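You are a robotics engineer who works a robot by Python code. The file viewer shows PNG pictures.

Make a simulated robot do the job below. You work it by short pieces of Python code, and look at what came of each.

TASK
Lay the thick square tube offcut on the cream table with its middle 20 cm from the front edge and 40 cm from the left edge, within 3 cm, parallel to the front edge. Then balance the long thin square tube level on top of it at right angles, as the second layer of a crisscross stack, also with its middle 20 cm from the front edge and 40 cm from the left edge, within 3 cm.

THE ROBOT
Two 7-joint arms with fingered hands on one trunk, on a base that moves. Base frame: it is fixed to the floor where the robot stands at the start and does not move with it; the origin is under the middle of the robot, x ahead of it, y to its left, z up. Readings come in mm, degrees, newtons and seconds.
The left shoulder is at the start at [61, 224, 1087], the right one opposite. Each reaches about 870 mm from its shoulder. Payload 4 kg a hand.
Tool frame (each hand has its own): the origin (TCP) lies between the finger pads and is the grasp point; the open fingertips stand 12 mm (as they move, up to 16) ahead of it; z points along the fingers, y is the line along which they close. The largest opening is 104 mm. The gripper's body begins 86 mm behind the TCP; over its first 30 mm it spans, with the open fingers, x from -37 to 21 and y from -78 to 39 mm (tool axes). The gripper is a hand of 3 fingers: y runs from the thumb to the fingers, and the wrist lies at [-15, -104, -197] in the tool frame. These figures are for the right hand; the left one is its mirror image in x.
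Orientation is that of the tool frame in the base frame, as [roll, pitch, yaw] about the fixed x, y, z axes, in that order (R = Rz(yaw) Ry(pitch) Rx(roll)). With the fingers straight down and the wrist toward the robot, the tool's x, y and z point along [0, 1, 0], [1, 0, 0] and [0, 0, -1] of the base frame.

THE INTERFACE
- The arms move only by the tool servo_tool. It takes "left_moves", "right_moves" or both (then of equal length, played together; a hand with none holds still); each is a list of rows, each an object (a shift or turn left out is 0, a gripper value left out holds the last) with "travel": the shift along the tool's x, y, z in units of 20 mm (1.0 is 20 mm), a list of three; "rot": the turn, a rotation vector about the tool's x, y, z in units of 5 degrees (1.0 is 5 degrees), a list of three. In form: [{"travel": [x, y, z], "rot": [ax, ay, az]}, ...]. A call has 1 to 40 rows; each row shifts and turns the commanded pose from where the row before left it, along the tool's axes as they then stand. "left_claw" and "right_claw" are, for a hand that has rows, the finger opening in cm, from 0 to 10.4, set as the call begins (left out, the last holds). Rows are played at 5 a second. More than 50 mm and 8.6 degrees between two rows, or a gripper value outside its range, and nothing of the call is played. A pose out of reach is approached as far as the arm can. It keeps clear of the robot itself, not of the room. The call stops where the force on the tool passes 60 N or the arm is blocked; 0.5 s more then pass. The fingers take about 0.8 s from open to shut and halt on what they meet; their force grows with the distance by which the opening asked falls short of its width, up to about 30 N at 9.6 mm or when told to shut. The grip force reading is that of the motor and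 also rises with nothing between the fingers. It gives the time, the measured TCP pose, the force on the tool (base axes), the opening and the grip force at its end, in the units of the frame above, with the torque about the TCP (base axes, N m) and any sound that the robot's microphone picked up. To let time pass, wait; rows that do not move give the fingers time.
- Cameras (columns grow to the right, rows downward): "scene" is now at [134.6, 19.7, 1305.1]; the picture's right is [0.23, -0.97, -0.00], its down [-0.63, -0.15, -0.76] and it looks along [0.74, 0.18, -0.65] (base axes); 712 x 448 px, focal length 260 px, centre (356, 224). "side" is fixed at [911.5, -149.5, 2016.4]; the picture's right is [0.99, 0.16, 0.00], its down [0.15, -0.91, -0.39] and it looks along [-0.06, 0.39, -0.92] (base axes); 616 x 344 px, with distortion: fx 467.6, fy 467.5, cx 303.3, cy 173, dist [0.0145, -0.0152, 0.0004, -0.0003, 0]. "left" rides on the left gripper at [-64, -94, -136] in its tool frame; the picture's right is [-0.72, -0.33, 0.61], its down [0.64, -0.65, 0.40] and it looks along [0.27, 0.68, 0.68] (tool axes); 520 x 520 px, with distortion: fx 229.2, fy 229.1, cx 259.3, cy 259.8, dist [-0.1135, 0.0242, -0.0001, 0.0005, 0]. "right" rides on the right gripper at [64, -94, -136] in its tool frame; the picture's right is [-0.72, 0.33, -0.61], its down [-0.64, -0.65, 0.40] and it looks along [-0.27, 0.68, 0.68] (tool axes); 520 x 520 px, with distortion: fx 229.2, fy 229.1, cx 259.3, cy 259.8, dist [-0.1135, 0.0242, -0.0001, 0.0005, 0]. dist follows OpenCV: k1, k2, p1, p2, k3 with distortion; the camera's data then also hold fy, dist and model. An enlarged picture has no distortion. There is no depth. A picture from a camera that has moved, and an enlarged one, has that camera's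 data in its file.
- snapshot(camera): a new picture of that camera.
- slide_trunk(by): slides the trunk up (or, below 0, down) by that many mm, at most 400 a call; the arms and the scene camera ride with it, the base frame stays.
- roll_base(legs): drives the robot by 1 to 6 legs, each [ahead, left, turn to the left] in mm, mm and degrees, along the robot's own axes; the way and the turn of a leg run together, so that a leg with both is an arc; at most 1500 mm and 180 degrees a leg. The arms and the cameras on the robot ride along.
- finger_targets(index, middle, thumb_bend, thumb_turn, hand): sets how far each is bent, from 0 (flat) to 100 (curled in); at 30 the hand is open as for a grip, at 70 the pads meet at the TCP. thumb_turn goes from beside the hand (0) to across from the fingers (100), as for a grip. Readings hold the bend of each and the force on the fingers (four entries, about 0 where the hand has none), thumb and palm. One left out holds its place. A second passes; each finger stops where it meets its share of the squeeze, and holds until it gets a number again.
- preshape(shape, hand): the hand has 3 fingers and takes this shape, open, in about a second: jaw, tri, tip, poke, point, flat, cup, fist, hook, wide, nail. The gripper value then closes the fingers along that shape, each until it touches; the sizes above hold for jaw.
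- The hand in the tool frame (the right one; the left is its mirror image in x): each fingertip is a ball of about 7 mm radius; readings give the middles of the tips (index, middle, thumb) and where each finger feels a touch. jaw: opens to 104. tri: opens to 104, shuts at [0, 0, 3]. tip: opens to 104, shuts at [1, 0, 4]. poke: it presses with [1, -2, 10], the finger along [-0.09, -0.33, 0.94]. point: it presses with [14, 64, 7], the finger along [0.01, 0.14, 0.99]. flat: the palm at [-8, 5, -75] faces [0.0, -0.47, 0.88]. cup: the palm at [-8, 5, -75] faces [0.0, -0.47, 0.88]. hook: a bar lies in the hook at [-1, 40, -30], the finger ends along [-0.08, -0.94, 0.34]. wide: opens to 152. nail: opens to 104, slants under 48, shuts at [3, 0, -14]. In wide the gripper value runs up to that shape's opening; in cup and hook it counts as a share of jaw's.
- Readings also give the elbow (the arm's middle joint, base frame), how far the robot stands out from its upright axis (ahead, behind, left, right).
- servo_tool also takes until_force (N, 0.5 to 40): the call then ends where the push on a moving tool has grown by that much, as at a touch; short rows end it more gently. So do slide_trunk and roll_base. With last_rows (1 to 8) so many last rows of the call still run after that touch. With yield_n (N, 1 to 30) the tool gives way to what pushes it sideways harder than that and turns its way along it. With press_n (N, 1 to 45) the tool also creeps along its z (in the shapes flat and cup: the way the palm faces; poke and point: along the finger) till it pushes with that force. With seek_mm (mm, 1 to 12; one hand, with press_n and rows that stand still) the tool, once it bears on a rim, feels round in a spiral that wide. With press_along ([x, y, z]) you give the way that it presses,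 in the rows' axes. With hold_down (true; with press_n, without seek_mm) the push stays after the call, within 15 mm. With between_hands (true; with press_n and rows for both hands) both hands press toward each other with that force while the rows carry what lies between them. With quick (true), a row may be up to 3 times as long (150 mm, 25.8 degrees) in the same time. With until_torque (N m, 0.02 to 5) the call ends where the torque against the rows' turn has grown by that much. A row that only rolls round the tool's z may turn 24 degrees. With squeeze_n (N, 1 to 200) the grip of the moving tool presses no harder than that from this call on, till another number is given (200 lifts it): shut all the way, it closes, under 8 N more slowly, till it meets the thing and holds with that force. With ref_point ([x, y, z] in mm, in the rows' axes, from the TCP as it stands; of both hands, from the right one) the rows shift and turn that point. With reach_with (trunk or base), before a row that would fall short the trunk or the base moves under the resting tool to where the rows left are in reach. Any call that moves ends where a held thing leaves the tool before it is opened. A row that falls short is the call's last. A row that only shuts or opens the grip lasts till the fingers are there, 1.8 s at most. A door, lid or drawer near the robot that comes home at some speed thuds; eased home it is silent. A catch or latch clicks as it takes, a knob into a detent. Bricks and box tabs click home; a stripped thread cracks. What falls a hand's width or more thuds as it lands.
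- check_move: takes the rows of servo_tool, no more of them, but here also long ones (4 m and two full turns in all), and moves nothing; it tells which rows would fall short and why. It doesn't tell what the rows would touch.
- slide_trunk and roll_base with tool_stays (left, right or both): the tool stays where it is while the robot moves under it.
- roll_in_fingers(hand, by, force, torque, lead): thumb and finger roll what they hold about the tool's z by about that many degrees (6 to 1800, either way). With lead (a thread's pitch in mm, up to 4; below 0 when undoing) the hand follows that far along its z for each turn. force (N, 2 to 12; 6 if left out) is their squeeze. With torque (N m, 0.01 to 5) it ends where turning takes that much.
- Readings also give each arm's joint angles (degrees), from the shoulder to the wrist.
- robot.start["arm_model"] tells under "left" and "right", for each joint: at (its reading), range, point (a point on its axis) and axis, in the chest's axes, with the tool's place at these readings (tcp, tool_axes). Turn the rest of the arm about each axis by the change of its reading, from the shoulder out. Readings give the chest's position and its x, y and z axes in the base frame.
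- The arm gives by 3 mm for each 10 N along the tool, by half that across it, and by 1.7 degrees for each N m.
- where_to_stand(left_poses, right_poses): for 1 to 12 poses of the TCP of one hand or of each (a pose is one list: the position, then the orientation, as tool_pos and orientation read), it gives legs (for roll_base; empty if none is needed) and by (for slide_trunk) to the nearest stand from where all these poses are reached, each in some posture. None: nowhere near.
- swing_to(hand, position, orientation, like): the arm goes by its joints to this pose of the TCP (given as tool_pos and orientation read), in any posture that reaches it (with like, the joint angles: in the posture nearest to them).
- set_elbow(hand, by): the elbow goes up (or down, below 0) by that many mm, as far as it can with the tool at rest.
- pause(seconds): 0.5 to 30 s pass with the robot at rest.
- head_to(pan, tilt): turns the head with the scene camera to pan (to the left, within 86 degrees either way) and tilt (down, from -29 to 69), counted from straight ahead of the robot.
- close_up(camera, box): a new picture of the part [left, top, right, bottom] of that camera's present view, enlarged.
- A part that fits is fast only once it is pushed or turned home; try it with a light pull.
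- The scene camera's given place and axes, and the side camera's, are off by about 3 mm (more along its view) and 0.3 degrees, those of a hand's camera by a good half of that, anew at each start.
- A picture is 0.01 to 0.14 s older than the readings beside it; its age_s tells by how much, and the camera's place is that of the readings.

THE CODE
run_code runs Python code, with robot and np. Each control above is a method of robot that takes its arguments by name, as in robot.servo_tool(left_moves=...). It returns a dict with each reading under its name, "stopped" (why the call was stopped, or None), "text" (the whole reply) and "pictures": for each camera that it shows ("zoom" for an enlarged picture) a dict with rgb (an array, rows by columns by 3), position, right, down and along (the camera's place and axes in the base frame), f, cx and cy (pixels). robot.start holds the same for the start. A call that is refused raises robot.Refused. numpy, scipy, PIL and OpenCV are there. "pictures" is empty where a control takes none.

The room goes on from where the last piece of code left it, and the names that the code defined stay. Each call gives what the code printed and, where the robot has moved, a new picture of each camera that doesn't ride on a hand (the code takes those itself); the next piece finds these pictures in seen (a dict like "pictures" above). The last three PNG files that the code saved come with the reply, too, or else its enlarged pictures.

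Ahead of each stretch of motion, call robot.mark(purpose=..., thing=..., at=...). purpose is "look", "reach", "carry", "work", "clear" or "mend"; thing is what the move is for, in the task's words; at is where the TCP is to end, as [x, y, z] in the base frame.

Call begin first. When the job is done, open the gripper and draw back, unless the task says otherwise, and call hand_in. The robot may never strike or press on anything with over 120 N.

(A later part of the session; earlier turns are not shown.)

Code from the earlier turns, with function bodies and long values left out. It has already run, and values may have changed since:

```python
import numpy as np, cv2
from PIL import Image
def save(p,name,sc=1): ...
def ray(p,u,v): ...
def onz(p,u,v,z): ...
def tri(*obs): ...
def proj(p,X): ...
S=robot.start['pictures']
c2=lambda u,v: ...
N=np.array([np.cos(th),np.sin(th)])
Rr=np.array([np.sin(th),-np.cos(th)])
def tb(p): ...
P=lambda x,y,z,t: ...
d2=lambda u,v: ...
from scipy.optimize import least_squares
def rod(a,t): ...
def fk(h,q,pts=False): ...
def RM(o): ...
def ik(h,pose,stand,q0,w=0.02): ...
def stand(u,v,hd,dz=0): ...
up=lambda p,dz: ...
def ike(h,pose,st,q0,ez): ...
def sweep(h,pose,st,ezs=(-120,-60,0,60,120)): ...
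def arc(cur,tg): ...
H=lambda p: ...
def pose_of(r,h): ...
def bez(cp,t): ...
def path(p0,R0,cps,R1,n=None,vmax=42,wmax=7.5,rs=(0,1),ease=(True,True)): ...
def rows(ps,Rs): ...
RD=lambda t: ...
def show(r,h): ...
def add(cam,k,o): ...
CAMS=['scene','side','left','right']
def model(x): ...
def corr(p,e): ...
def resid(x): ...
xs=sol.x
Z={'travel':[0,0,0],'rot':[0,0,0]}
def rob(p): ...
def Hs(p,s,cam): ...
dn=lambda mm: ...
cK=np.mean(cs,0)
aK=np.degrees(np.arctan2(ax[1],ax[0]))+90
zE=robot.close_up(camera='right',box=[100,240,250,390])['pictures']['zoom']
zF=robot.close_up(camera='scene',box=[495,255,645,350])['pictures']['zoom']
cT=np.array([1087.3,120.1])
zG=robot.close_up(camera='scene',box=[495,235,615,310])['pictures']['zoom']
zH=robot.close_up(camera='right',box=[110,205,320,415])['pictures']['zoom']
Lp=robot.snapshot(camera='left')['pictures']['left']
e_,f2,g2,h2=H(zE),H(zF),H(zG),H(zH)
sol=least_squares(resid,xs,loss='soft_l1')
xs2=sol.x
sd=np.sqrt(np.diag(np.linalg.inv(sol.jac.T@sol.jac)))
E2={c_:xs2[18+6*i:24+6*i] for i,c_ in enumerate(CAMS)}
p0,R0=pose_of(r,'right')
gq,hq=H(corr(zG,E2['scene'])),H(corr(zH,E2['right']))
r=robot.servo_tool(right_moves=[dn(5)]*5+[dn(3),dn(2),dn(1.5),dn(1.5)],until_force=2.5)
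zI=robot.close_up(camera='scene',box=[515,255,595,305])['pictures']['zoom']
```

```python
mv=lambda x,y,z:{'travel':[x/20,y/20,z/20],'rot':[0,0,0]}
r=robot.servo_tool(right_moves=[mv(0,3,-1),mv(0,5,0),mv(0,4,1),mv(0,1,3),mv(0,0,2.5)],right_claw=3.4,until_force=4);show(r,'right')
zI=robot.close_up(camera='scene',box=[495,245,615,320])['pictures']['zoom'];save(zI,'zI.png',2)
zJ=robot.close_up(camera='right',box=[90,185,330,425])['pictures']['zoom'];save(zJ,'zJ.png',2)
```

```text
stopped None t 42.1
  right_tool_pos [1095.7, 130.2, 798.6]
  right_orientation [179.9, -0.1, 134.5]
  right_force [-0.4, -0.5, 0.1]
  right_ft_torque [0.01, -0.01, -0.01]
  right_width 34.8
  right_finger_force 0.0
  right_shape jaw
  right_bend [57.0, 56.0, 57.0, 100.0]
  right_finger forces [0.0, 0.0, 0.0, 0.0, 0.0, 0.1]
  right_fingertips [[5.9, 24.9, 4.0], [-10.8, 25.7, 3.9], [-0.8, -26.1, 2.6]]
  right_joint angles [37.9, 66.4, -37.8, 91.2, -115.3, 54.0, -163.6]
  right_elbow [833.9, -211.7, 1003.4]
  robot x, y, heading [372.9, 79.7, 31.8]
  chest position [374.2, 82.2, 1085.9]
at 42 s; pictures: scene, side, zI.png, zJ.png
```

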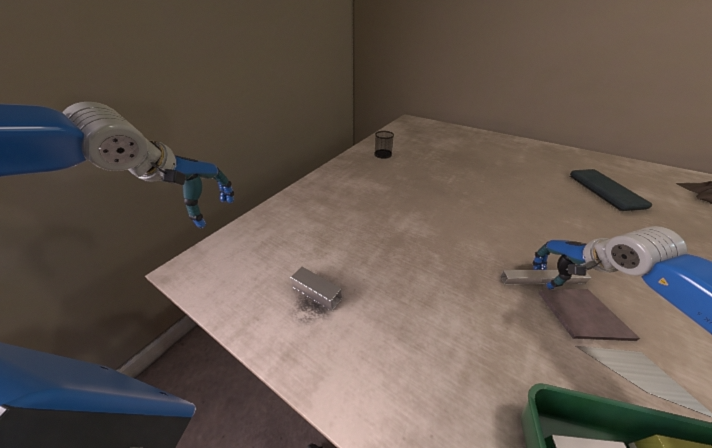

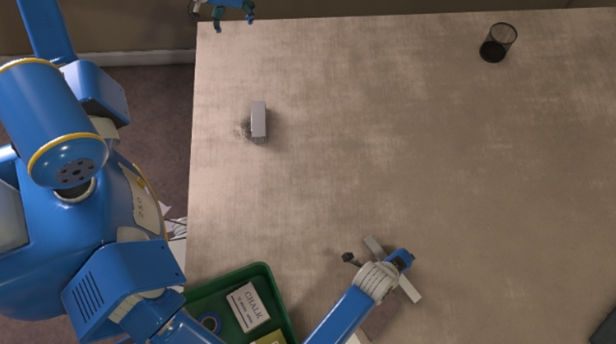

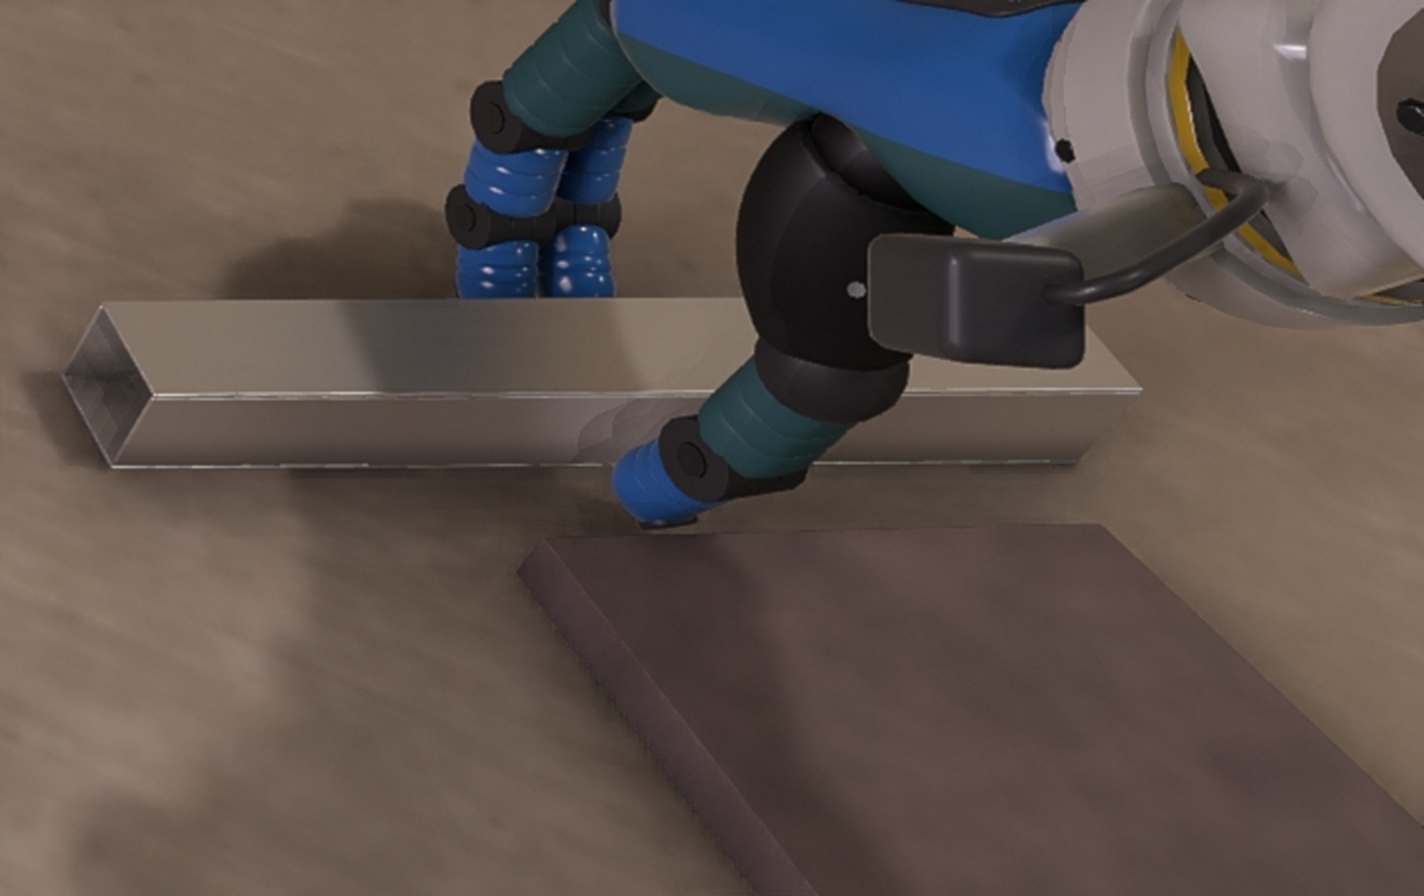

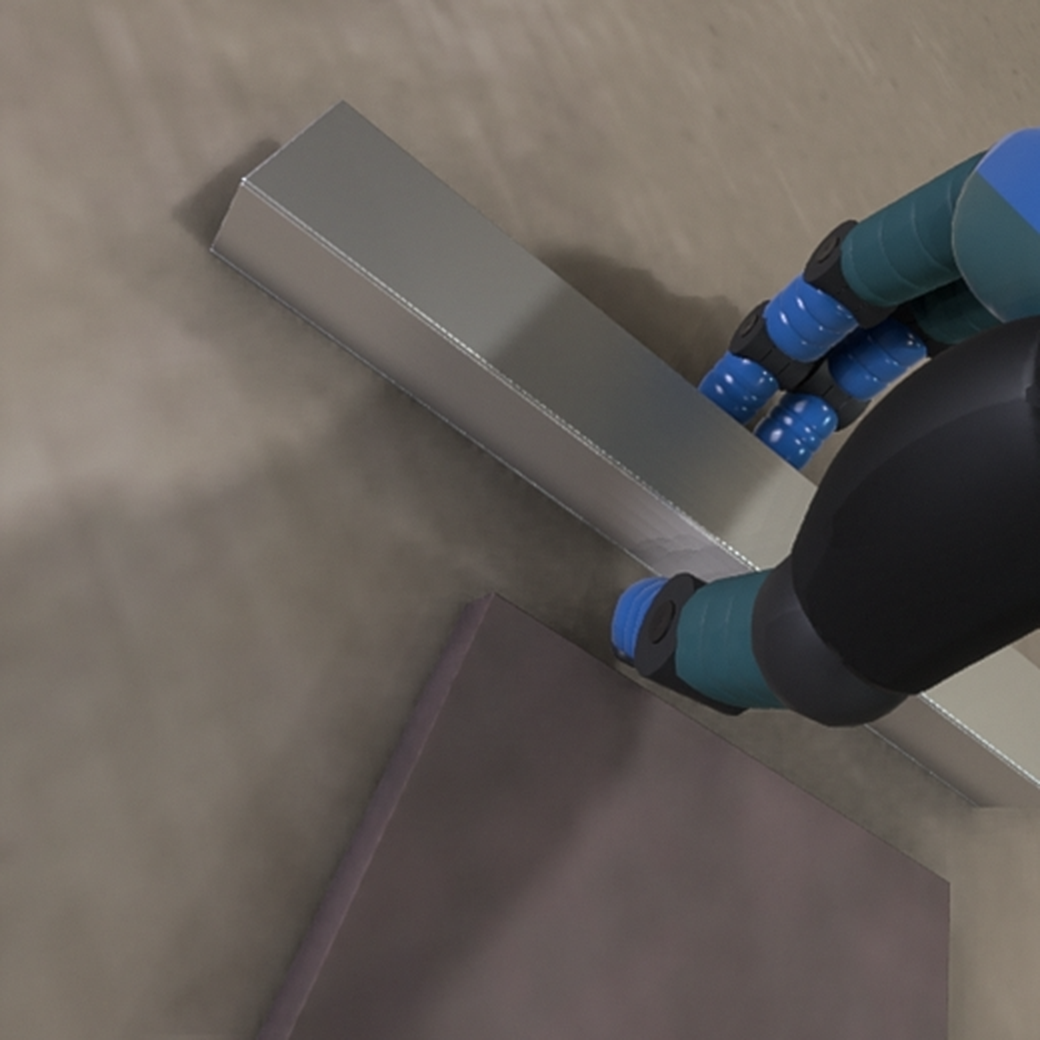

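```python
iq,jq=H(corr(zI,E2['scene'])),H(corr(zJ,E2['right']))
p0,R0=pose_of(r,'right')
for nm,q in [('NL',onz(*iq(155,394),805.5)),('NR',onz(*iq(1142,389),805.5)),('FL',onz(*iq(104,302),805.5)),('NLr',onz(*jq(243,179),805.5)),('FLr',onz(*jq(344,100),805.5)),('plate',onz(*jq(495,592),792.3))]: print(nm,q,R0.T@(q-p0))
r=robot.servo_tool(right_moves=[Z],right_claw=0,squeeze_n=25);show(r,'right');rg2=r
zK=robot.close_up(camera='right',box=[110,195,360,445])['pictures']['zoom'];save(zK,'zK.png',2)
zL=robot.close_up(camera='side',box=[335,225,475,315])['pictures']['zoom'];save(zL,'zL.png',2)
```

```text
NL [1015.4  191.8  805.5] [100.2 -14.1  -6.7]
NR [1159.9   50.8  805.5] [-101.7   -9.8   -7.1]
FL [1032.4  208.8  805.5] [100.5  10.   -6.7]
NLr [1015.6  192.7  805.5] [100.7 -13.3  -6.7]
FLr [1033.2  210.2  805.5] [100.9  11.5  -6.7]
plate [1048.7  124.7  792.3] [ 29.  -37.4   6.3]
stopped None t 43.4
  right_tool_pos [1095.6, 130.1, 798.5]
  right_orientation [179.9, -0.1, 134.5]
  right_force [-0.6, -0.3, 0.1]
  right_mean force [0.01, 0.29, -0.06]
  right_ft_torque [-0.01, -0.04, 0.01]
  right_width 16.9
  right_finger_force 24.5
  right_shape jaw
  right_bend [63.0, 62.0, 63.0, 100.0]
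  right_finger forces [14.5, 8.9, 0.0, 0.1, 23.0, 0.0]
  right_fingertips [[5.7, 15.9, 3.4], [-12.4, 17.2, 4.1], [-0.1, -16.8, 2.6]]
  right_touch [[6.1, 11.7, 3.4], [-11.6, 13.2, 4.0], [0.1, -13.0, 2.4]]
  right_joint angles [37.9, 66.5, -37.8, 91.2, -115.3, 54.0, -163.6]
  right_elbow [833.9, -211.7, 1003.4]
  robot x, y, heading [372.9, 79.7, 31.8]
  chest position [374.2, 82.3, 1085.9]
at 43 s; pictures: scene, side, zK.png, zL.png
```

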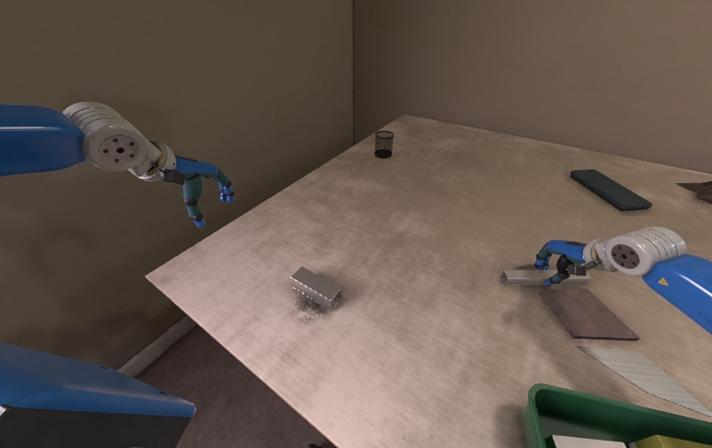

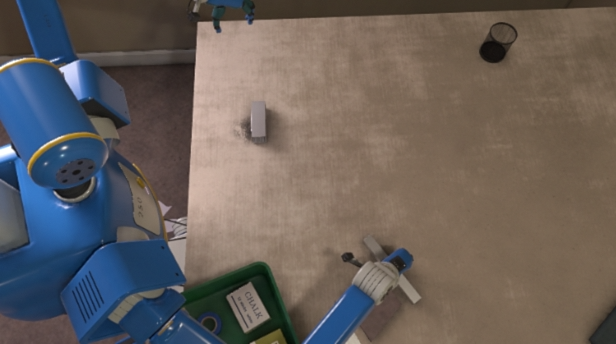

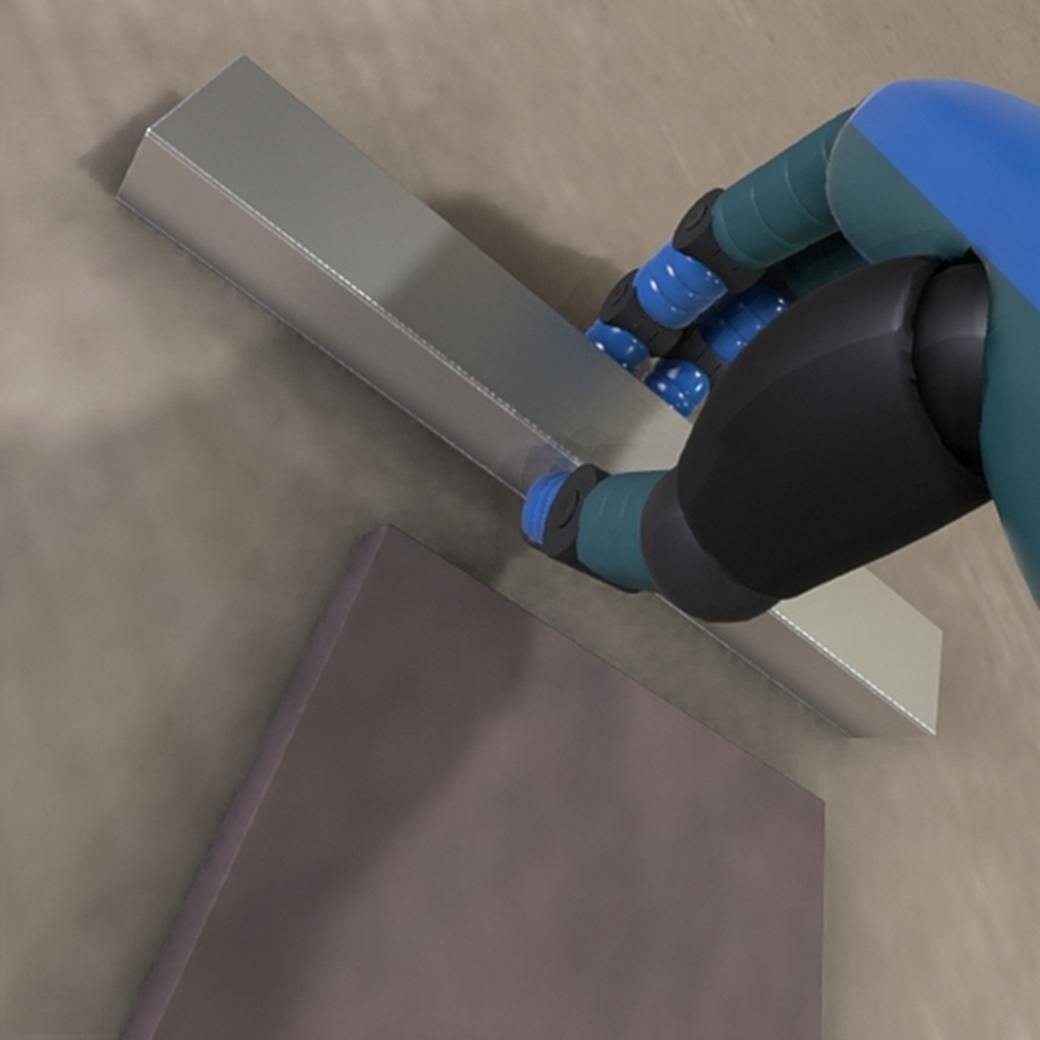

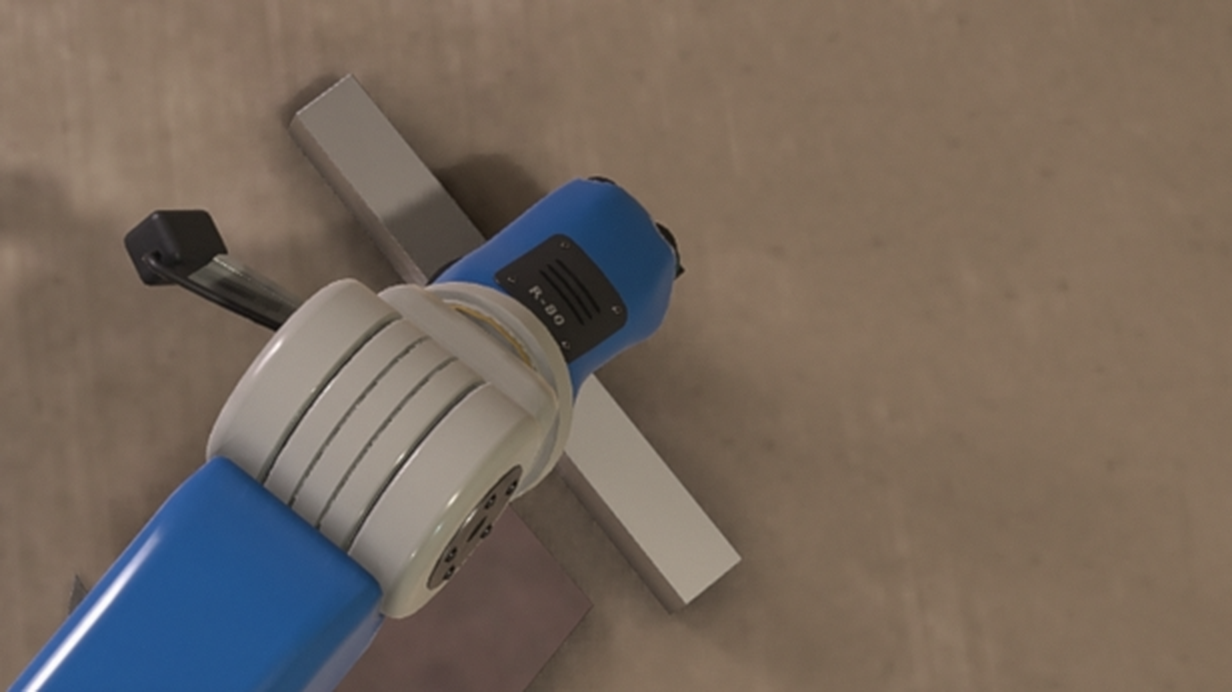

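```python
kq=H(corr(zK,E2['right']));p0,R0=pose_of(r,'right')
cs=[onz(*kq(*uv),805.5) for uv in [(148,129),(243,55),(935,735),(942,631)]]
ax=(cs[2]+cs[3]-cs[0]-cs[1])/2;cT2=np.mean(cs,0);aT2=np.degrees(np.arctan2(ax[1],ax[0]))+90;offT=R0.T@(cT2-p0);print(cT2,aT2,np.linalg.norm(ax),offT)
R1=RM([0,0,aK+90-aT2])@R0
pt=np.r_[cK[:2],0]-R1@offT;pt[2]=853;print(pt)
ps,Rs=path(p0,R0,[[p0[0],p0[1],885],[pt[0]+30,pt[1]-25,895],pt],R1,vmax=38,rs=(0.06,0.95));print(ps);rw=rows(ps,Rs)
ckm=robot.check_move(right_moves=rw+[dn(20)])['text'];print(ckm)
if 'every row is in reach' in ckm:
    robot.mark(purpose='carry',thing='long thin square tube',at=[float(pt[0]),float(pt[1]),838])
    r=robot.servo_tool(right_moves=rw);show(r,'right')
    zM=robot.close_up(camera='right',box=[110,195,360,445])['pictures']['zoom'];save(zM,'zM.png',2)
    zN=robot.close_up(camera='scene',box=[255,230,385,325])['pictures']['zoom'];save(zN,'zN.png',2)
    zO=robot.close_up(camera='side',box=[190,80,330,160])['pictures']['zoom'];save(zO,'zO.png',2)
```

```text
[1095.9  130.   805.5] 45.28928113681337 202.2742123237659 [-0.3  0.2 -7. ]
[669.5 495.5 853. ]
[[1095.6  130.1  798.5]
 [1092.9  132.4  810.6]
 [1078.6  144.7  827.4]
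 [1053.3  166.5  841.8]
 [1026.6  189.4  851.5]
 [ 999.5  212.6  858.7]
 [ 972.2  236.1  864.2]
 [ 944.7  259.7  868.5]
 [ 917.2  283.3  871.8]
 [ 889.6  307.   874.3]
 [ 862.   330.7  875.9]
 [ 834.4  354.4  876.8]
 [ 806.7  378.2  877. ]
 [ 779.1  401.9  876.3]
 [ 751.4  425.6  874.6]
 [ 723.8  449.2  871.6]
 [ 696.4  472.6  866.3]
 [ 677.8  488.5  859.5]
 [ 669.5  495.5  853. ]]
every row is in reach
right fingertips at the last pose, as now bent (base frame): [[660.0, 510.0, 827.0], [677.0, 514.0, 827.0], [672.0, 479.0, 828.0]]
stopped None t 47.9
  right_tool_pos [668.0, 495.9, 850.2]
  right_orientation [179.8, -0.3, -168.8]
  right_force [0.1, 0.0, -2.2]
  right_ft_torque [0.03, 0.01, 0.0]
  right_width 16.8
  right_finger_force 25.3
  right_shape jaw
  right_bend [63.0, 62.0, 63.0, 100.0]
  right_finger forces [14.4, 8.3, 0.1, 0.0, 22.8, 0.0]
  right_fingertips [[5.7, 15.9, 3.4], [-11.6, 16.4, 3.8], [-0.1, -16.8, 2.6]]
  right_touch [[5.8, 12.5, 4.6], [-10.9, 12.7, 4.6], [0.2, -12.1, 3.8]]
  right_joint angles [67.4, 15.5, -59.7, 95.2, -121.6, 67.4, -163.6]
  right_elbow [819.7, 101.6, 982.0]
  robot x, y, heading [372.9, 79.7, 31.8]
  chest position [373.3, 84.5, 1086.5]
at 48 s; pictures: scene, side, zM.png, zN.png, zO.png
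```

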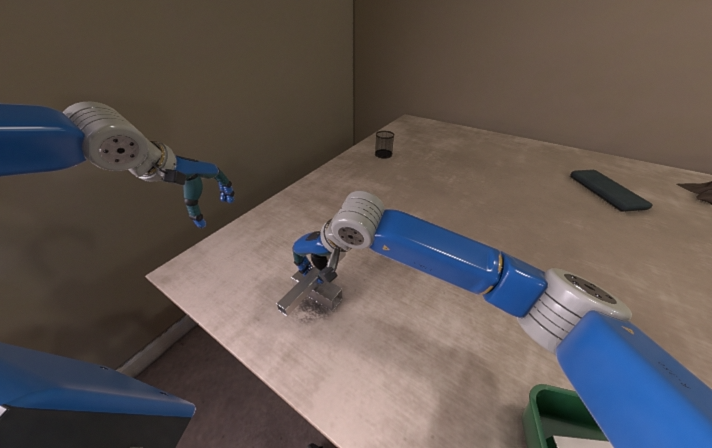

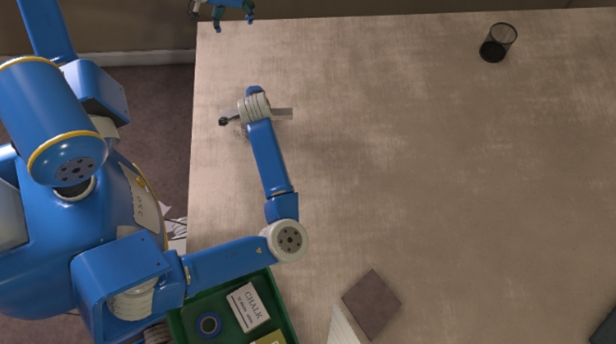

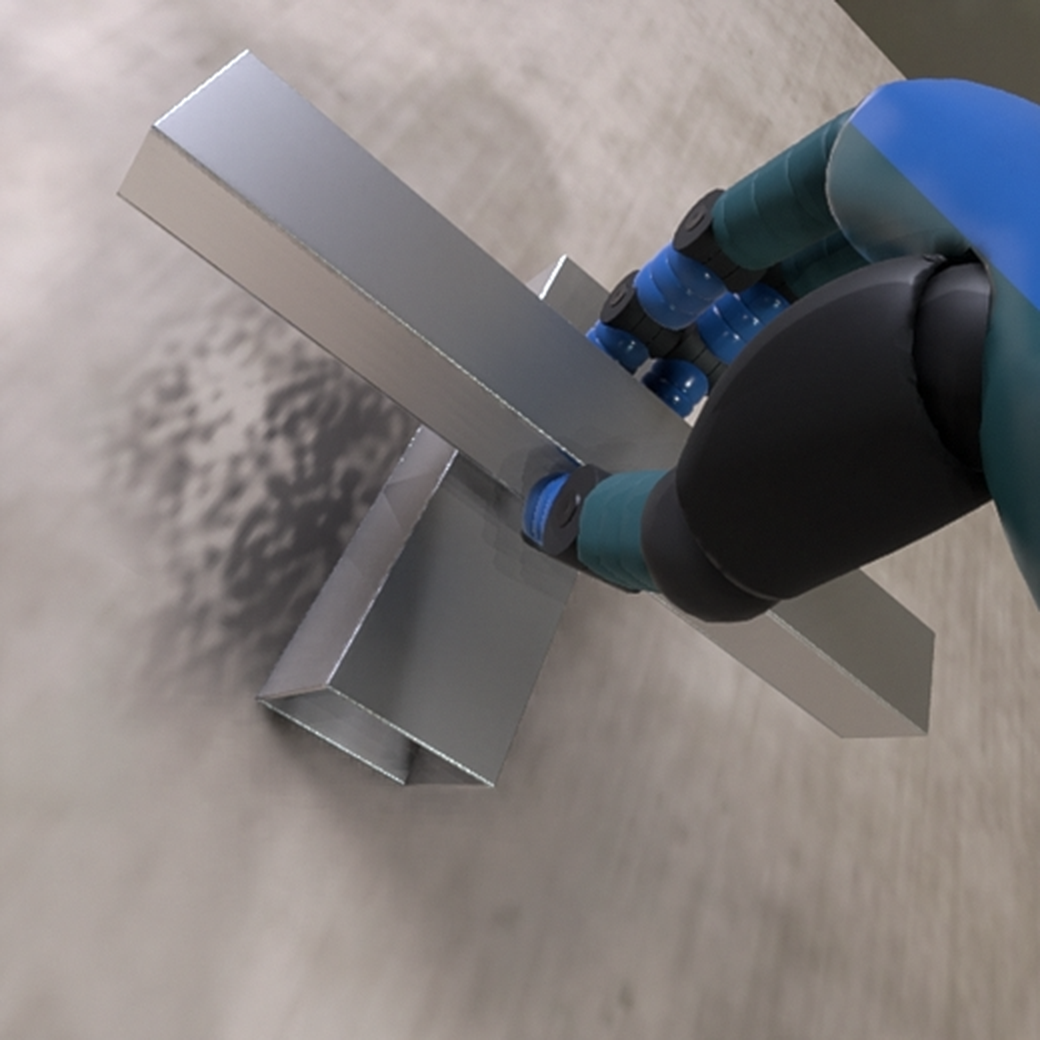

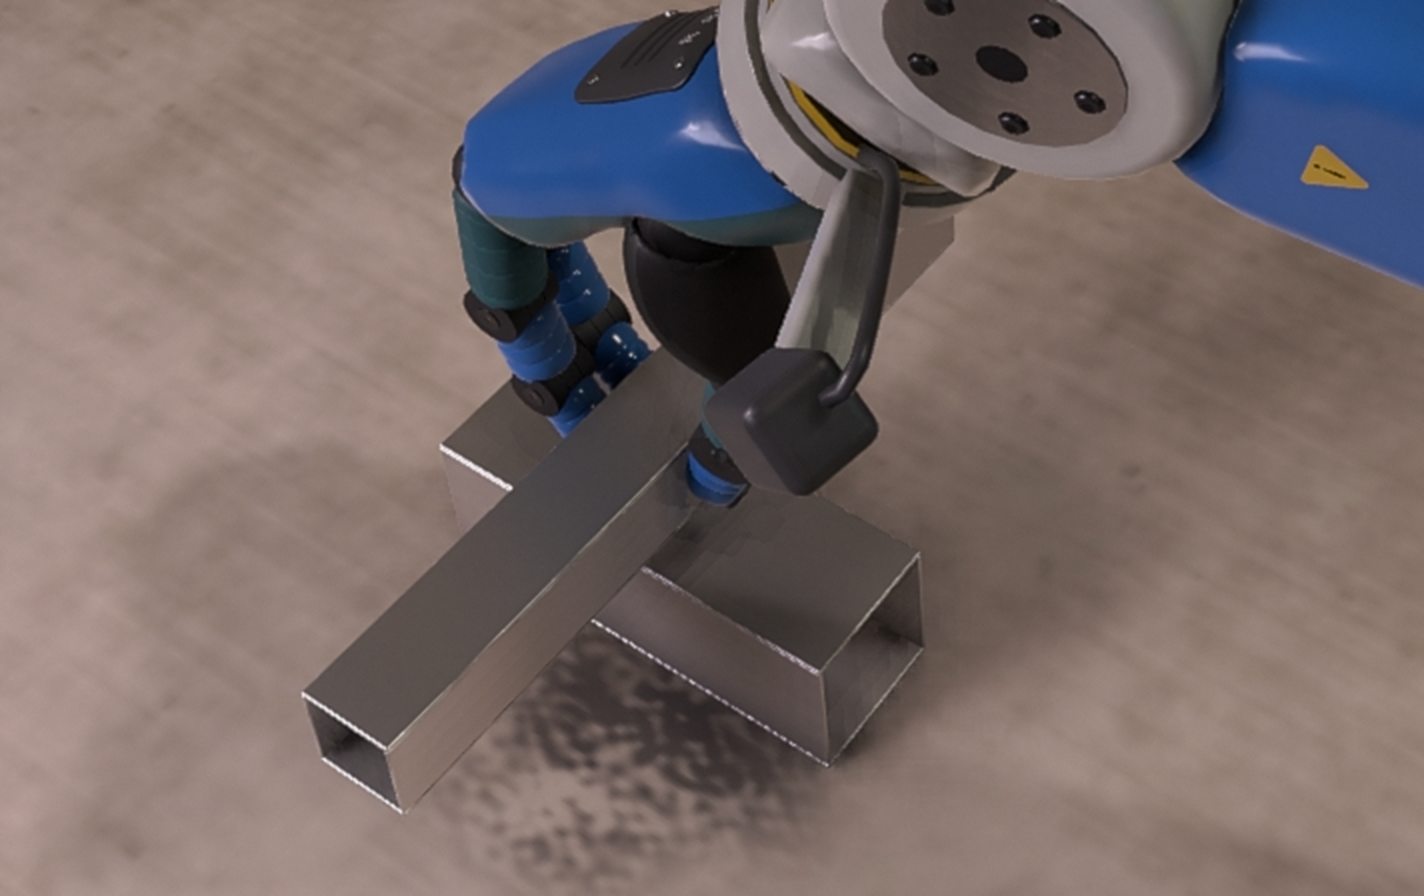

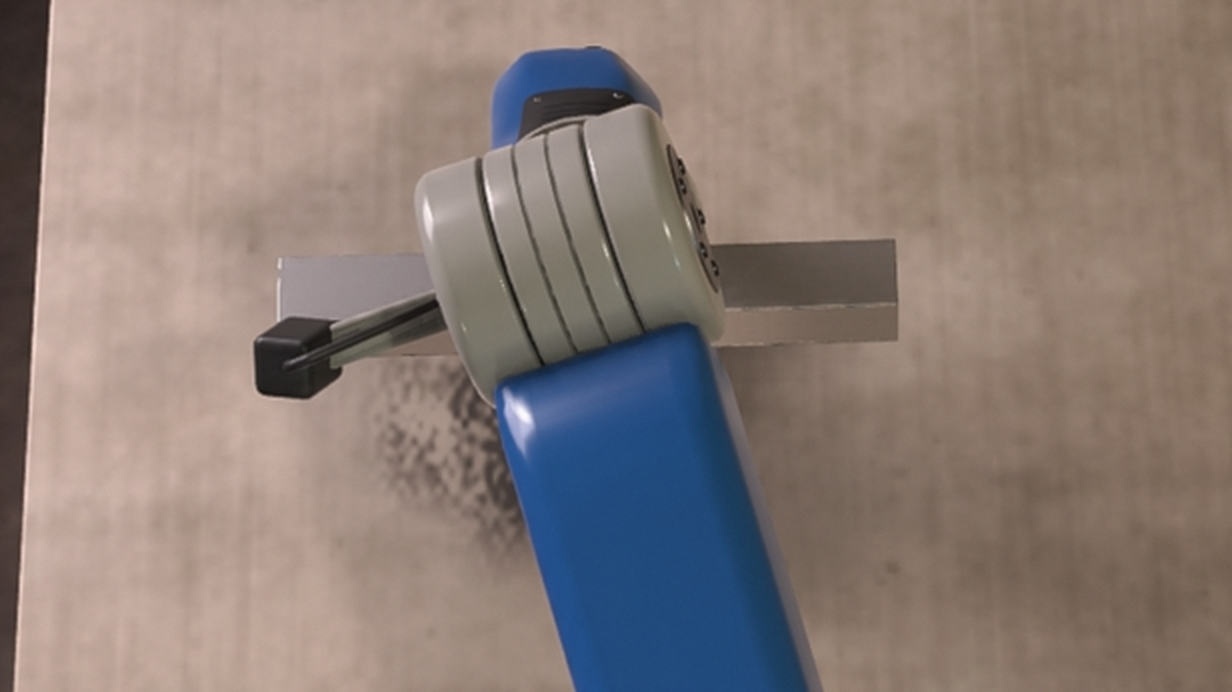

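```python
mq,nq,oq=H(corr(zM,E2['right'])),H(corr(zN,E2['scene'])),H(corr(zO,E2['side']))
p0,R0=pose_of(r,'right')
kNL=tri(mq(565,255),nq(440,446));kNR=tri(mq(329,686),nq(820,672));kFR=tri(mq(494,786),nq(920,552));print(kNL,kNR,kFR)
cK2=(kNL[0]+kFR[0])/2
t1=tri(mq(155,125),nq(388,748));t2=tri(mq(247,50),nq(303,694),oq(278,257));t3=tri(mq(928,734),oq(897,302));t4=tri(mq(935,633),oq(895,239));print(t1,t2,t3,t4)
cT3=(t1[0]+t2[0]+t3[0]+t4[0])/4;ax=(t3[0]+t4[0]-t1[0]-t2[0])/2
print(cK2,tb(cK2),cT3,tb(cT3),np.degrees(np.arctan2(ax[1],ax[0])),np.degrees(np.arcsin(ax[2]/np.linalg.norm(ax))))
dl=np.r_[(cK2-cT3)[:2],0];dlt=R0.T@dl;print(dlt)
if np.linalg.norm(dl)<6:
    r=robot.servo_tool(right_moves=[mv(dlt[0]/2,dlt[1]/2,3),mv(dlt[0]/2,dlt[1]/2,4),dn(3),dn(2),dn(2),dn(2),dn(2)],until_force=3);show(r,'right')
    zM=robot.close_up(camera='right',box=[110,195,360,445])['pictures']['zoom'];save(zM,'zM.png',2)
    zN=robot.close_up(camera='scene',box=[255,230,385,325])['pictures']['zoom'];save(zN,'zN.png',2)
```

```text
(array([639.6, 554.5, 816.4]), [0.1, 0.1]) (array([663.7, 435. , 821.5]), [0.7, 0.7]) (array([699.6, 441.1, 825.9]), [0.3, 0.3])
(array([573.7, 463.1, 859.1]), [0.2, 0.2]) (array([567.8, 486.8, 859.4]), [0.8, 0.5, 1.3]) (array([770.6, 504.5, 856.8]), [0.9, 0.9]) (array([765.9, 528.2, 856.4]), [0.9, 0.9])
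[669.6 497.8 821.2] [395.8 201.8] [669.5 495.7 857.9] [397.9 201.3] 11.83230696023794 -0.7671928633218781
[-0.5  2.1  0. ]
stopped stopped in row 7 (right hand): the force on the tool changed by as much as was asked; the commanded pose now lies on the row's line, as far along as the tool got t 49.9
  right_tool_pos [669.3, 497.5, 838.6]
  right_orientation [179.8, -0.2, -168.8]
  right_force [0.1, 0.4, 0.1]
  right_ft_torque [-0.01, 0.01, 0.0]
  right_width 16.8
  right_finger_force 25.3
  right_shape jaw
  right_bend [63.0, 63.0, 63.0, 100.0]
  right_finger forces [14.7, 8.9, 0.0, 0.0, 23.4, 0.0]
  right_fingertips [[5.7, 15.9, 3.4], [-11.6, 16.4, 3.8], [-0.1, -16.8, 2.6]]
  right_touch [[6.1, 11.4, 4.2], [-11.4, 12.5, 4.3], [0.3, -12.8, 2.5]]
  right_joint angles [66.7, 15.4, -60.8, 94.5, -122.2, 66.0, -164.0]
  right_elbow [818.6, 98.5, 983.4]
  robot x, y, heading [372.9, 79.7, 31.8]
  chest position [373.2, 84.2, 1086.5]
at 50 s; pictures: scene, side, zM.png, zN.png
```

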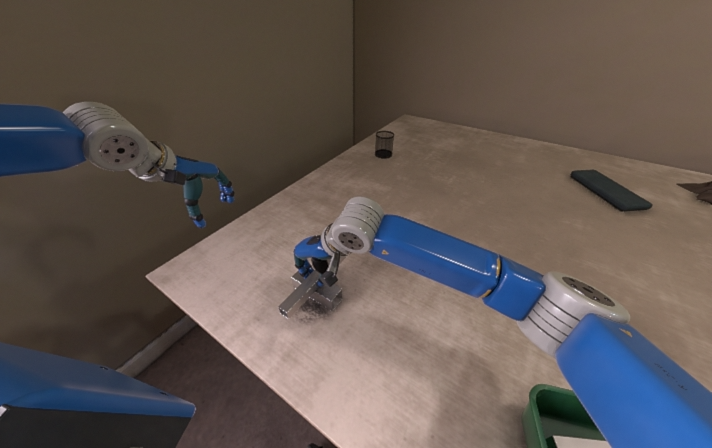

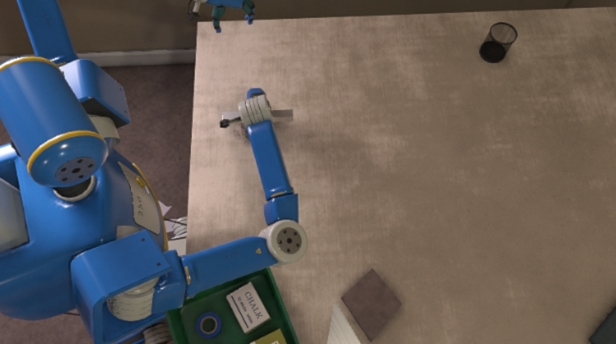

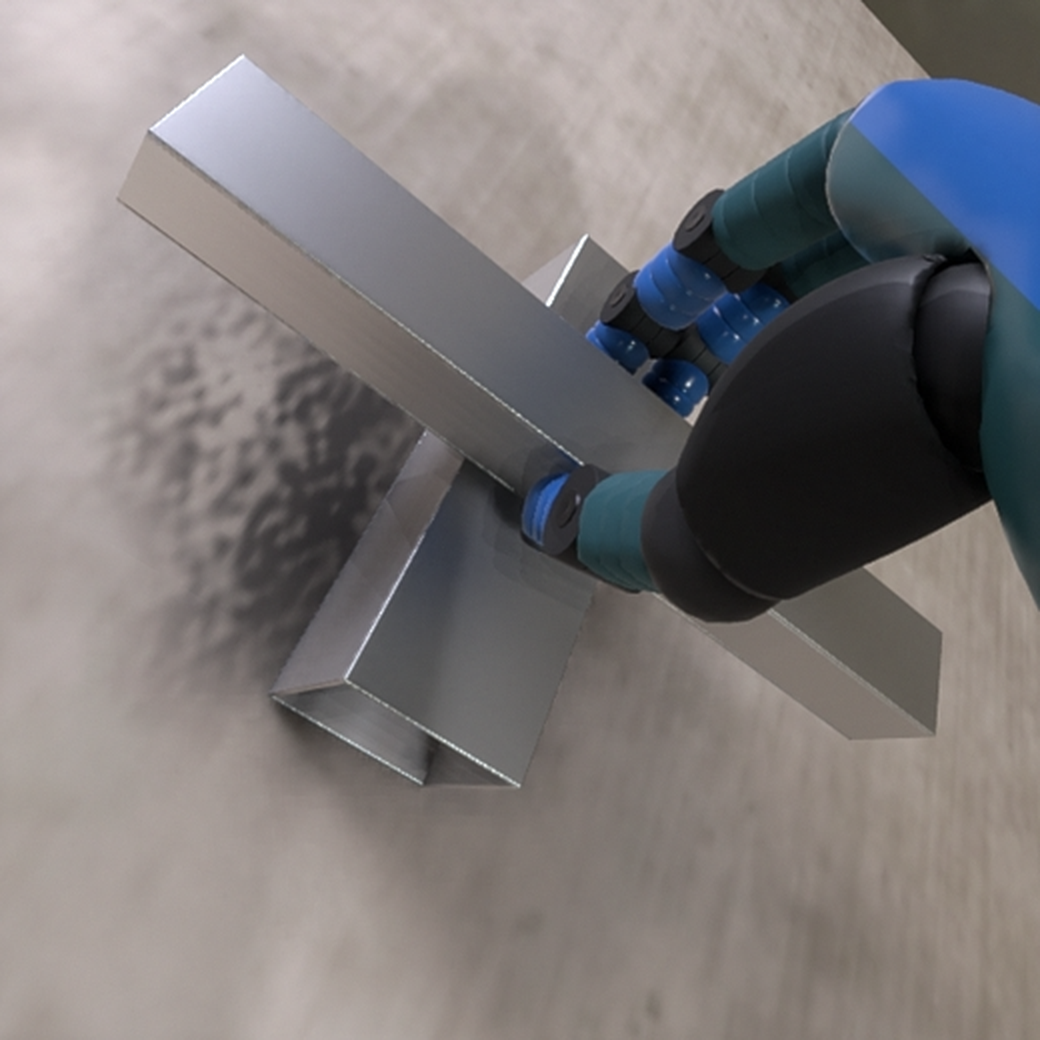

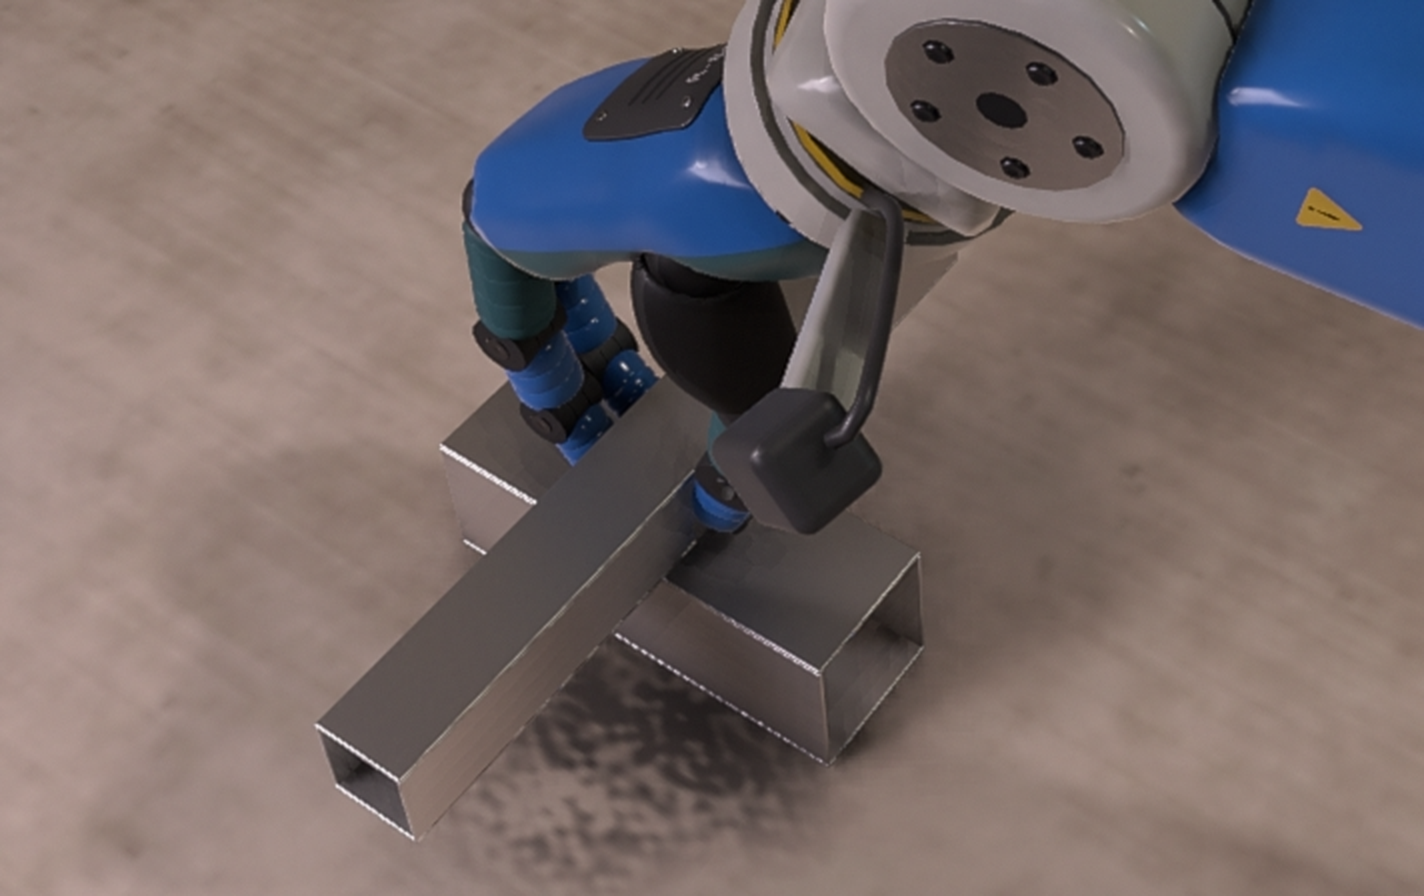

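```python
p0,R0=pose_of(r,'right')
pe=[860,250,985]
ps,Rs=path(p0,R0,[[p0[0],p0[1],965],[700,455,985],pe],RD(55),vmax=38,rs=(0.25,1));rw=rows(ps,Rs);print(ps)
ckm=robot.check_move(right_moves=rw)['text'];print(ckm)
if 'every row is in reach' in ckm:
    robot.mark(purpose='clear',thing='long thin square tube',at=pe)
    r=robot.servo_tool(right_moves=[Z,Z,Z]+rw,right_claw=6.5);show(r,'right')
    zN=robot.close_up(camera='scene',box=[255,240,385,330])['pictures']['zoom'];save(zN,'zN.png',2)
    zO=robot.close_up(camera='side',box=[190,80,330,160])['pictures']['zoom'];save(zO,'zO.png',2)
```

```text
[[669.3 497.5 838.6]
 [669.4 497.3 851.2]
 [670.5 495.8 876.4]
 [675.7 488.9 911.2]
 [687.7 472.9 940.9]
 [706.  448.9 960.2]
 [726.9 421.6 971.1]
 [748.5 393.5 977.3]
 [770.4 365.1 981. ]
 [792.5 336.7 983.1]
 [814.6 308.3 984.3]
 [836.7 279.8 984.8]
 [852.2 259.9 985. ]
 [860.  250.  985. ]]
every row is in reach
right fingertips at the last pose, as now bent (base frame): [[865.0, 268.0, 981.0], [879.0, 259.0, 981.0], [851.0, 237.0, 982.0]]
stopped None t 55.0
  right_tool_pos [860.6, 253.7, 983.6]
  right_orientation [-179.8, 0.4, 145.4]
  right_force [0.0, 0.4, 0.2]
  right_ft_torque [0.02, -0.03, 0.0]
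  right_width 67.0
  right_finger_force 0.0
  right_shape jaw
  right_bend [45.0, 45.0, 44.0, 100.0]
  right_finger forces [0.0, 0.0, 0.0, 0.1, 0.0, 0.0]
  right_fingertips [[6.2, 39.5, 4.0], [-11.2, 39.2, 3.8], [-1.0, -41.5, 2.9]]
  right_joint angles [59.5, 58.9, -34.5, 126.6, -113.4, 89.4, -132.9]
  right_elbow [873.8, -127.2, 1055.2]
  robot x, y, heading [372.9, 79.7, 31.8]
  chest position [374.7, 83.5, 1084.6]
at 55 s; pictures: scene, side, zN.png, zO.png
```

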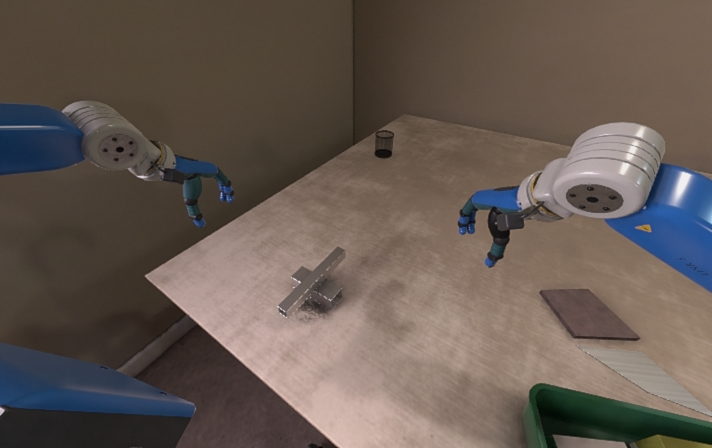

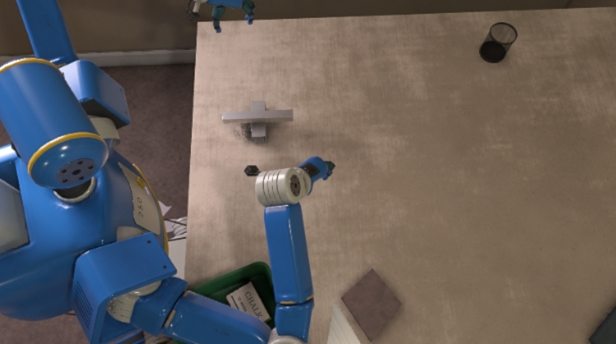

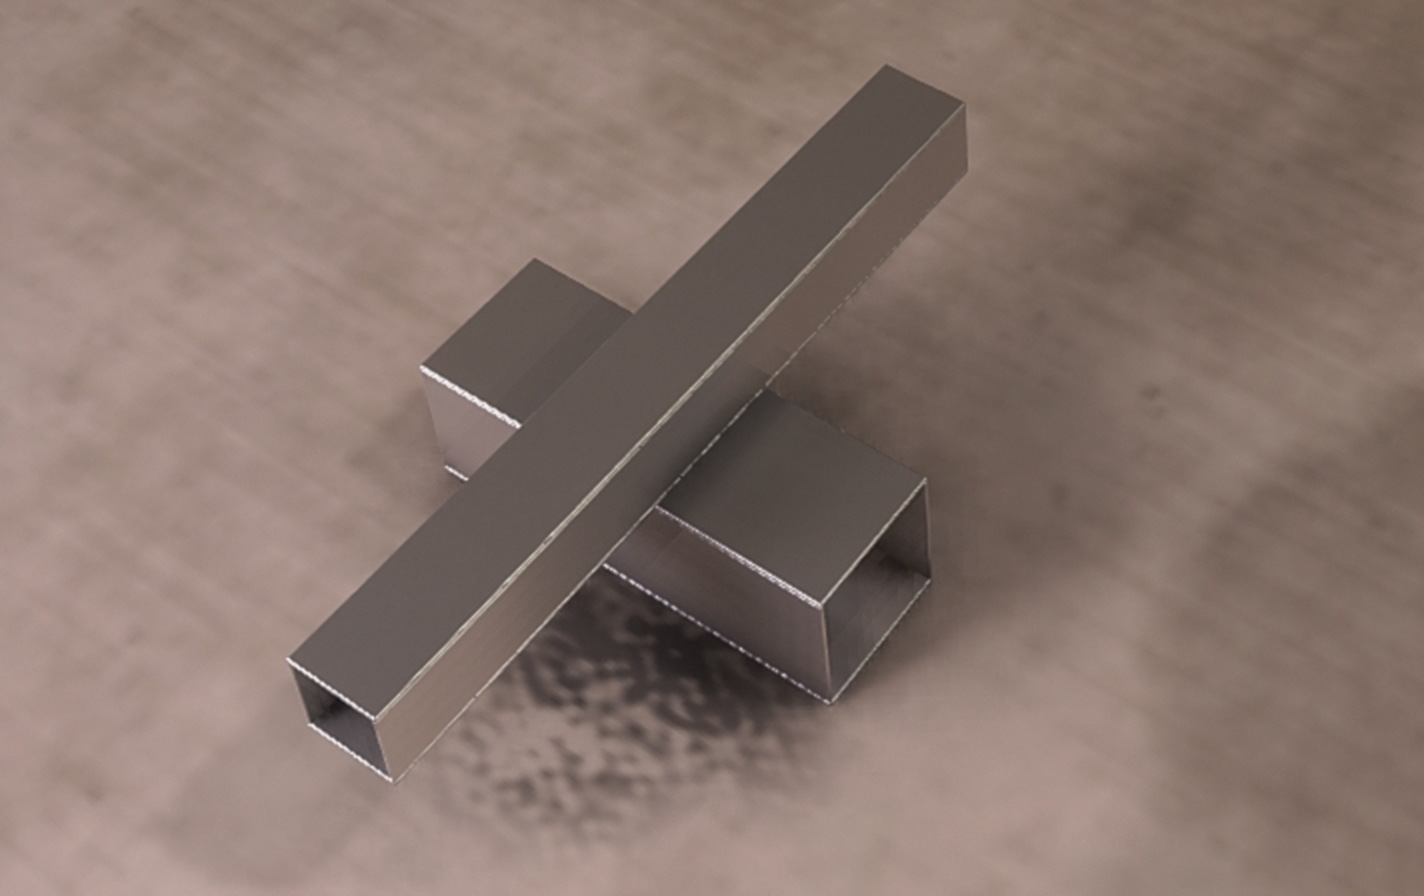

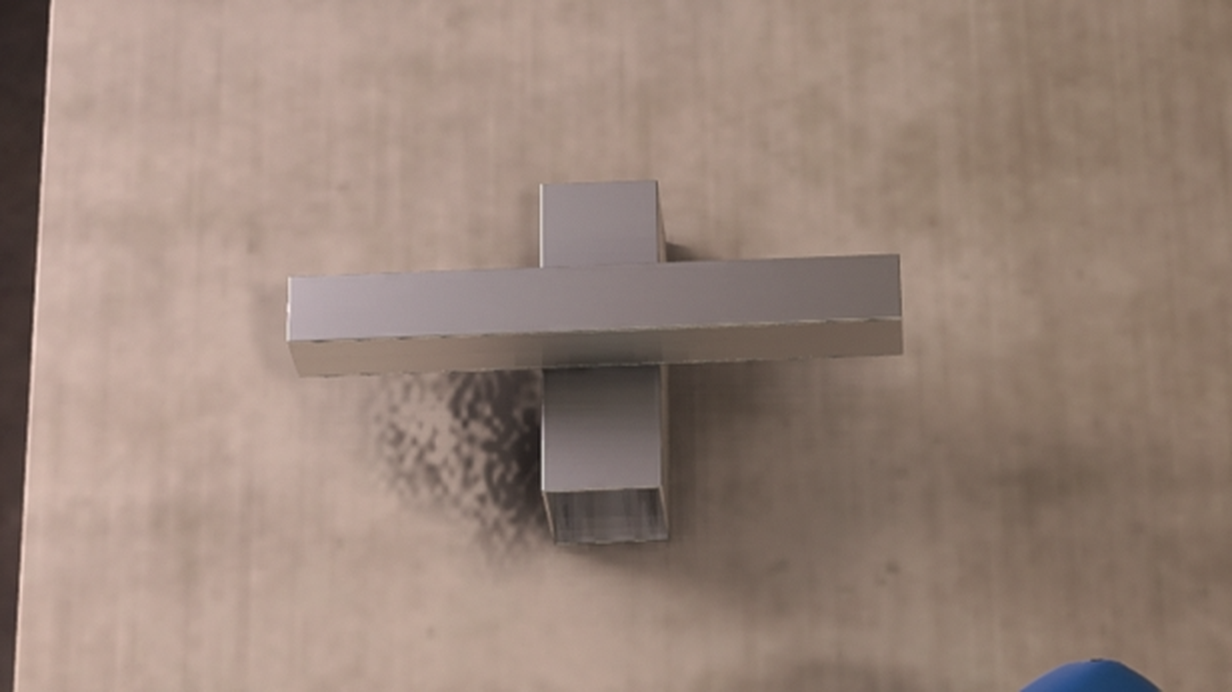

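```python
nq,oq=H(corr(zN,E2['scene'])),H(corr(zO,E2['side']))
C0=xs2[16:18]
for nm,ob in [('thick',[((421,366),(540,184)),((534,258),(657,180)),((821,604),(542,491)),((927,478),(663,486))]),('thin',[((287,659),(287,277)),((375,719),(287,342)),((887,64),(899,254)),((966,103),(901,318))])]:
    cs=[tri(nq(*u1),oq(*u2))[0] for u1,u2 in ob];ax=(cs[2]+cs[3]-cs[0]-cs[1])/2;cc=np.mean(cs,0)
    print(nm,'left,front',tb(cc),'top z',round(cc[2],1),'angle to front edge',round(np.degrees(np.arctan2(ax[:2]@N,ax[:2]@Rr)),1),'tilt',round(np.degrees(np.arcsin(ax[2]/np.linalg.norm(ax))),1))
now=robot.snapshot(camera='side')['pictures']['side']
Image.fromarray(np.vstack([S['side']['rgb'],now['rgb']]).astype('uint8')).resize((1232,1376),Image.LANCZOS).save('cmp.png')
print('tray corner now',onz(corr(seen['scene'],E2['scene']),531,387,853))
```

```text
thick left,front [398.3 201.6] top z 822.1 angle to front edge 0.3 tilt 0.1
thin left,front [399.4 201.7] top z 847.5 angle to front edge 90.2 tilt -0.5
tray corner now [772.   80.7 853. ]
at 55 s; pictures: cmp.png
```

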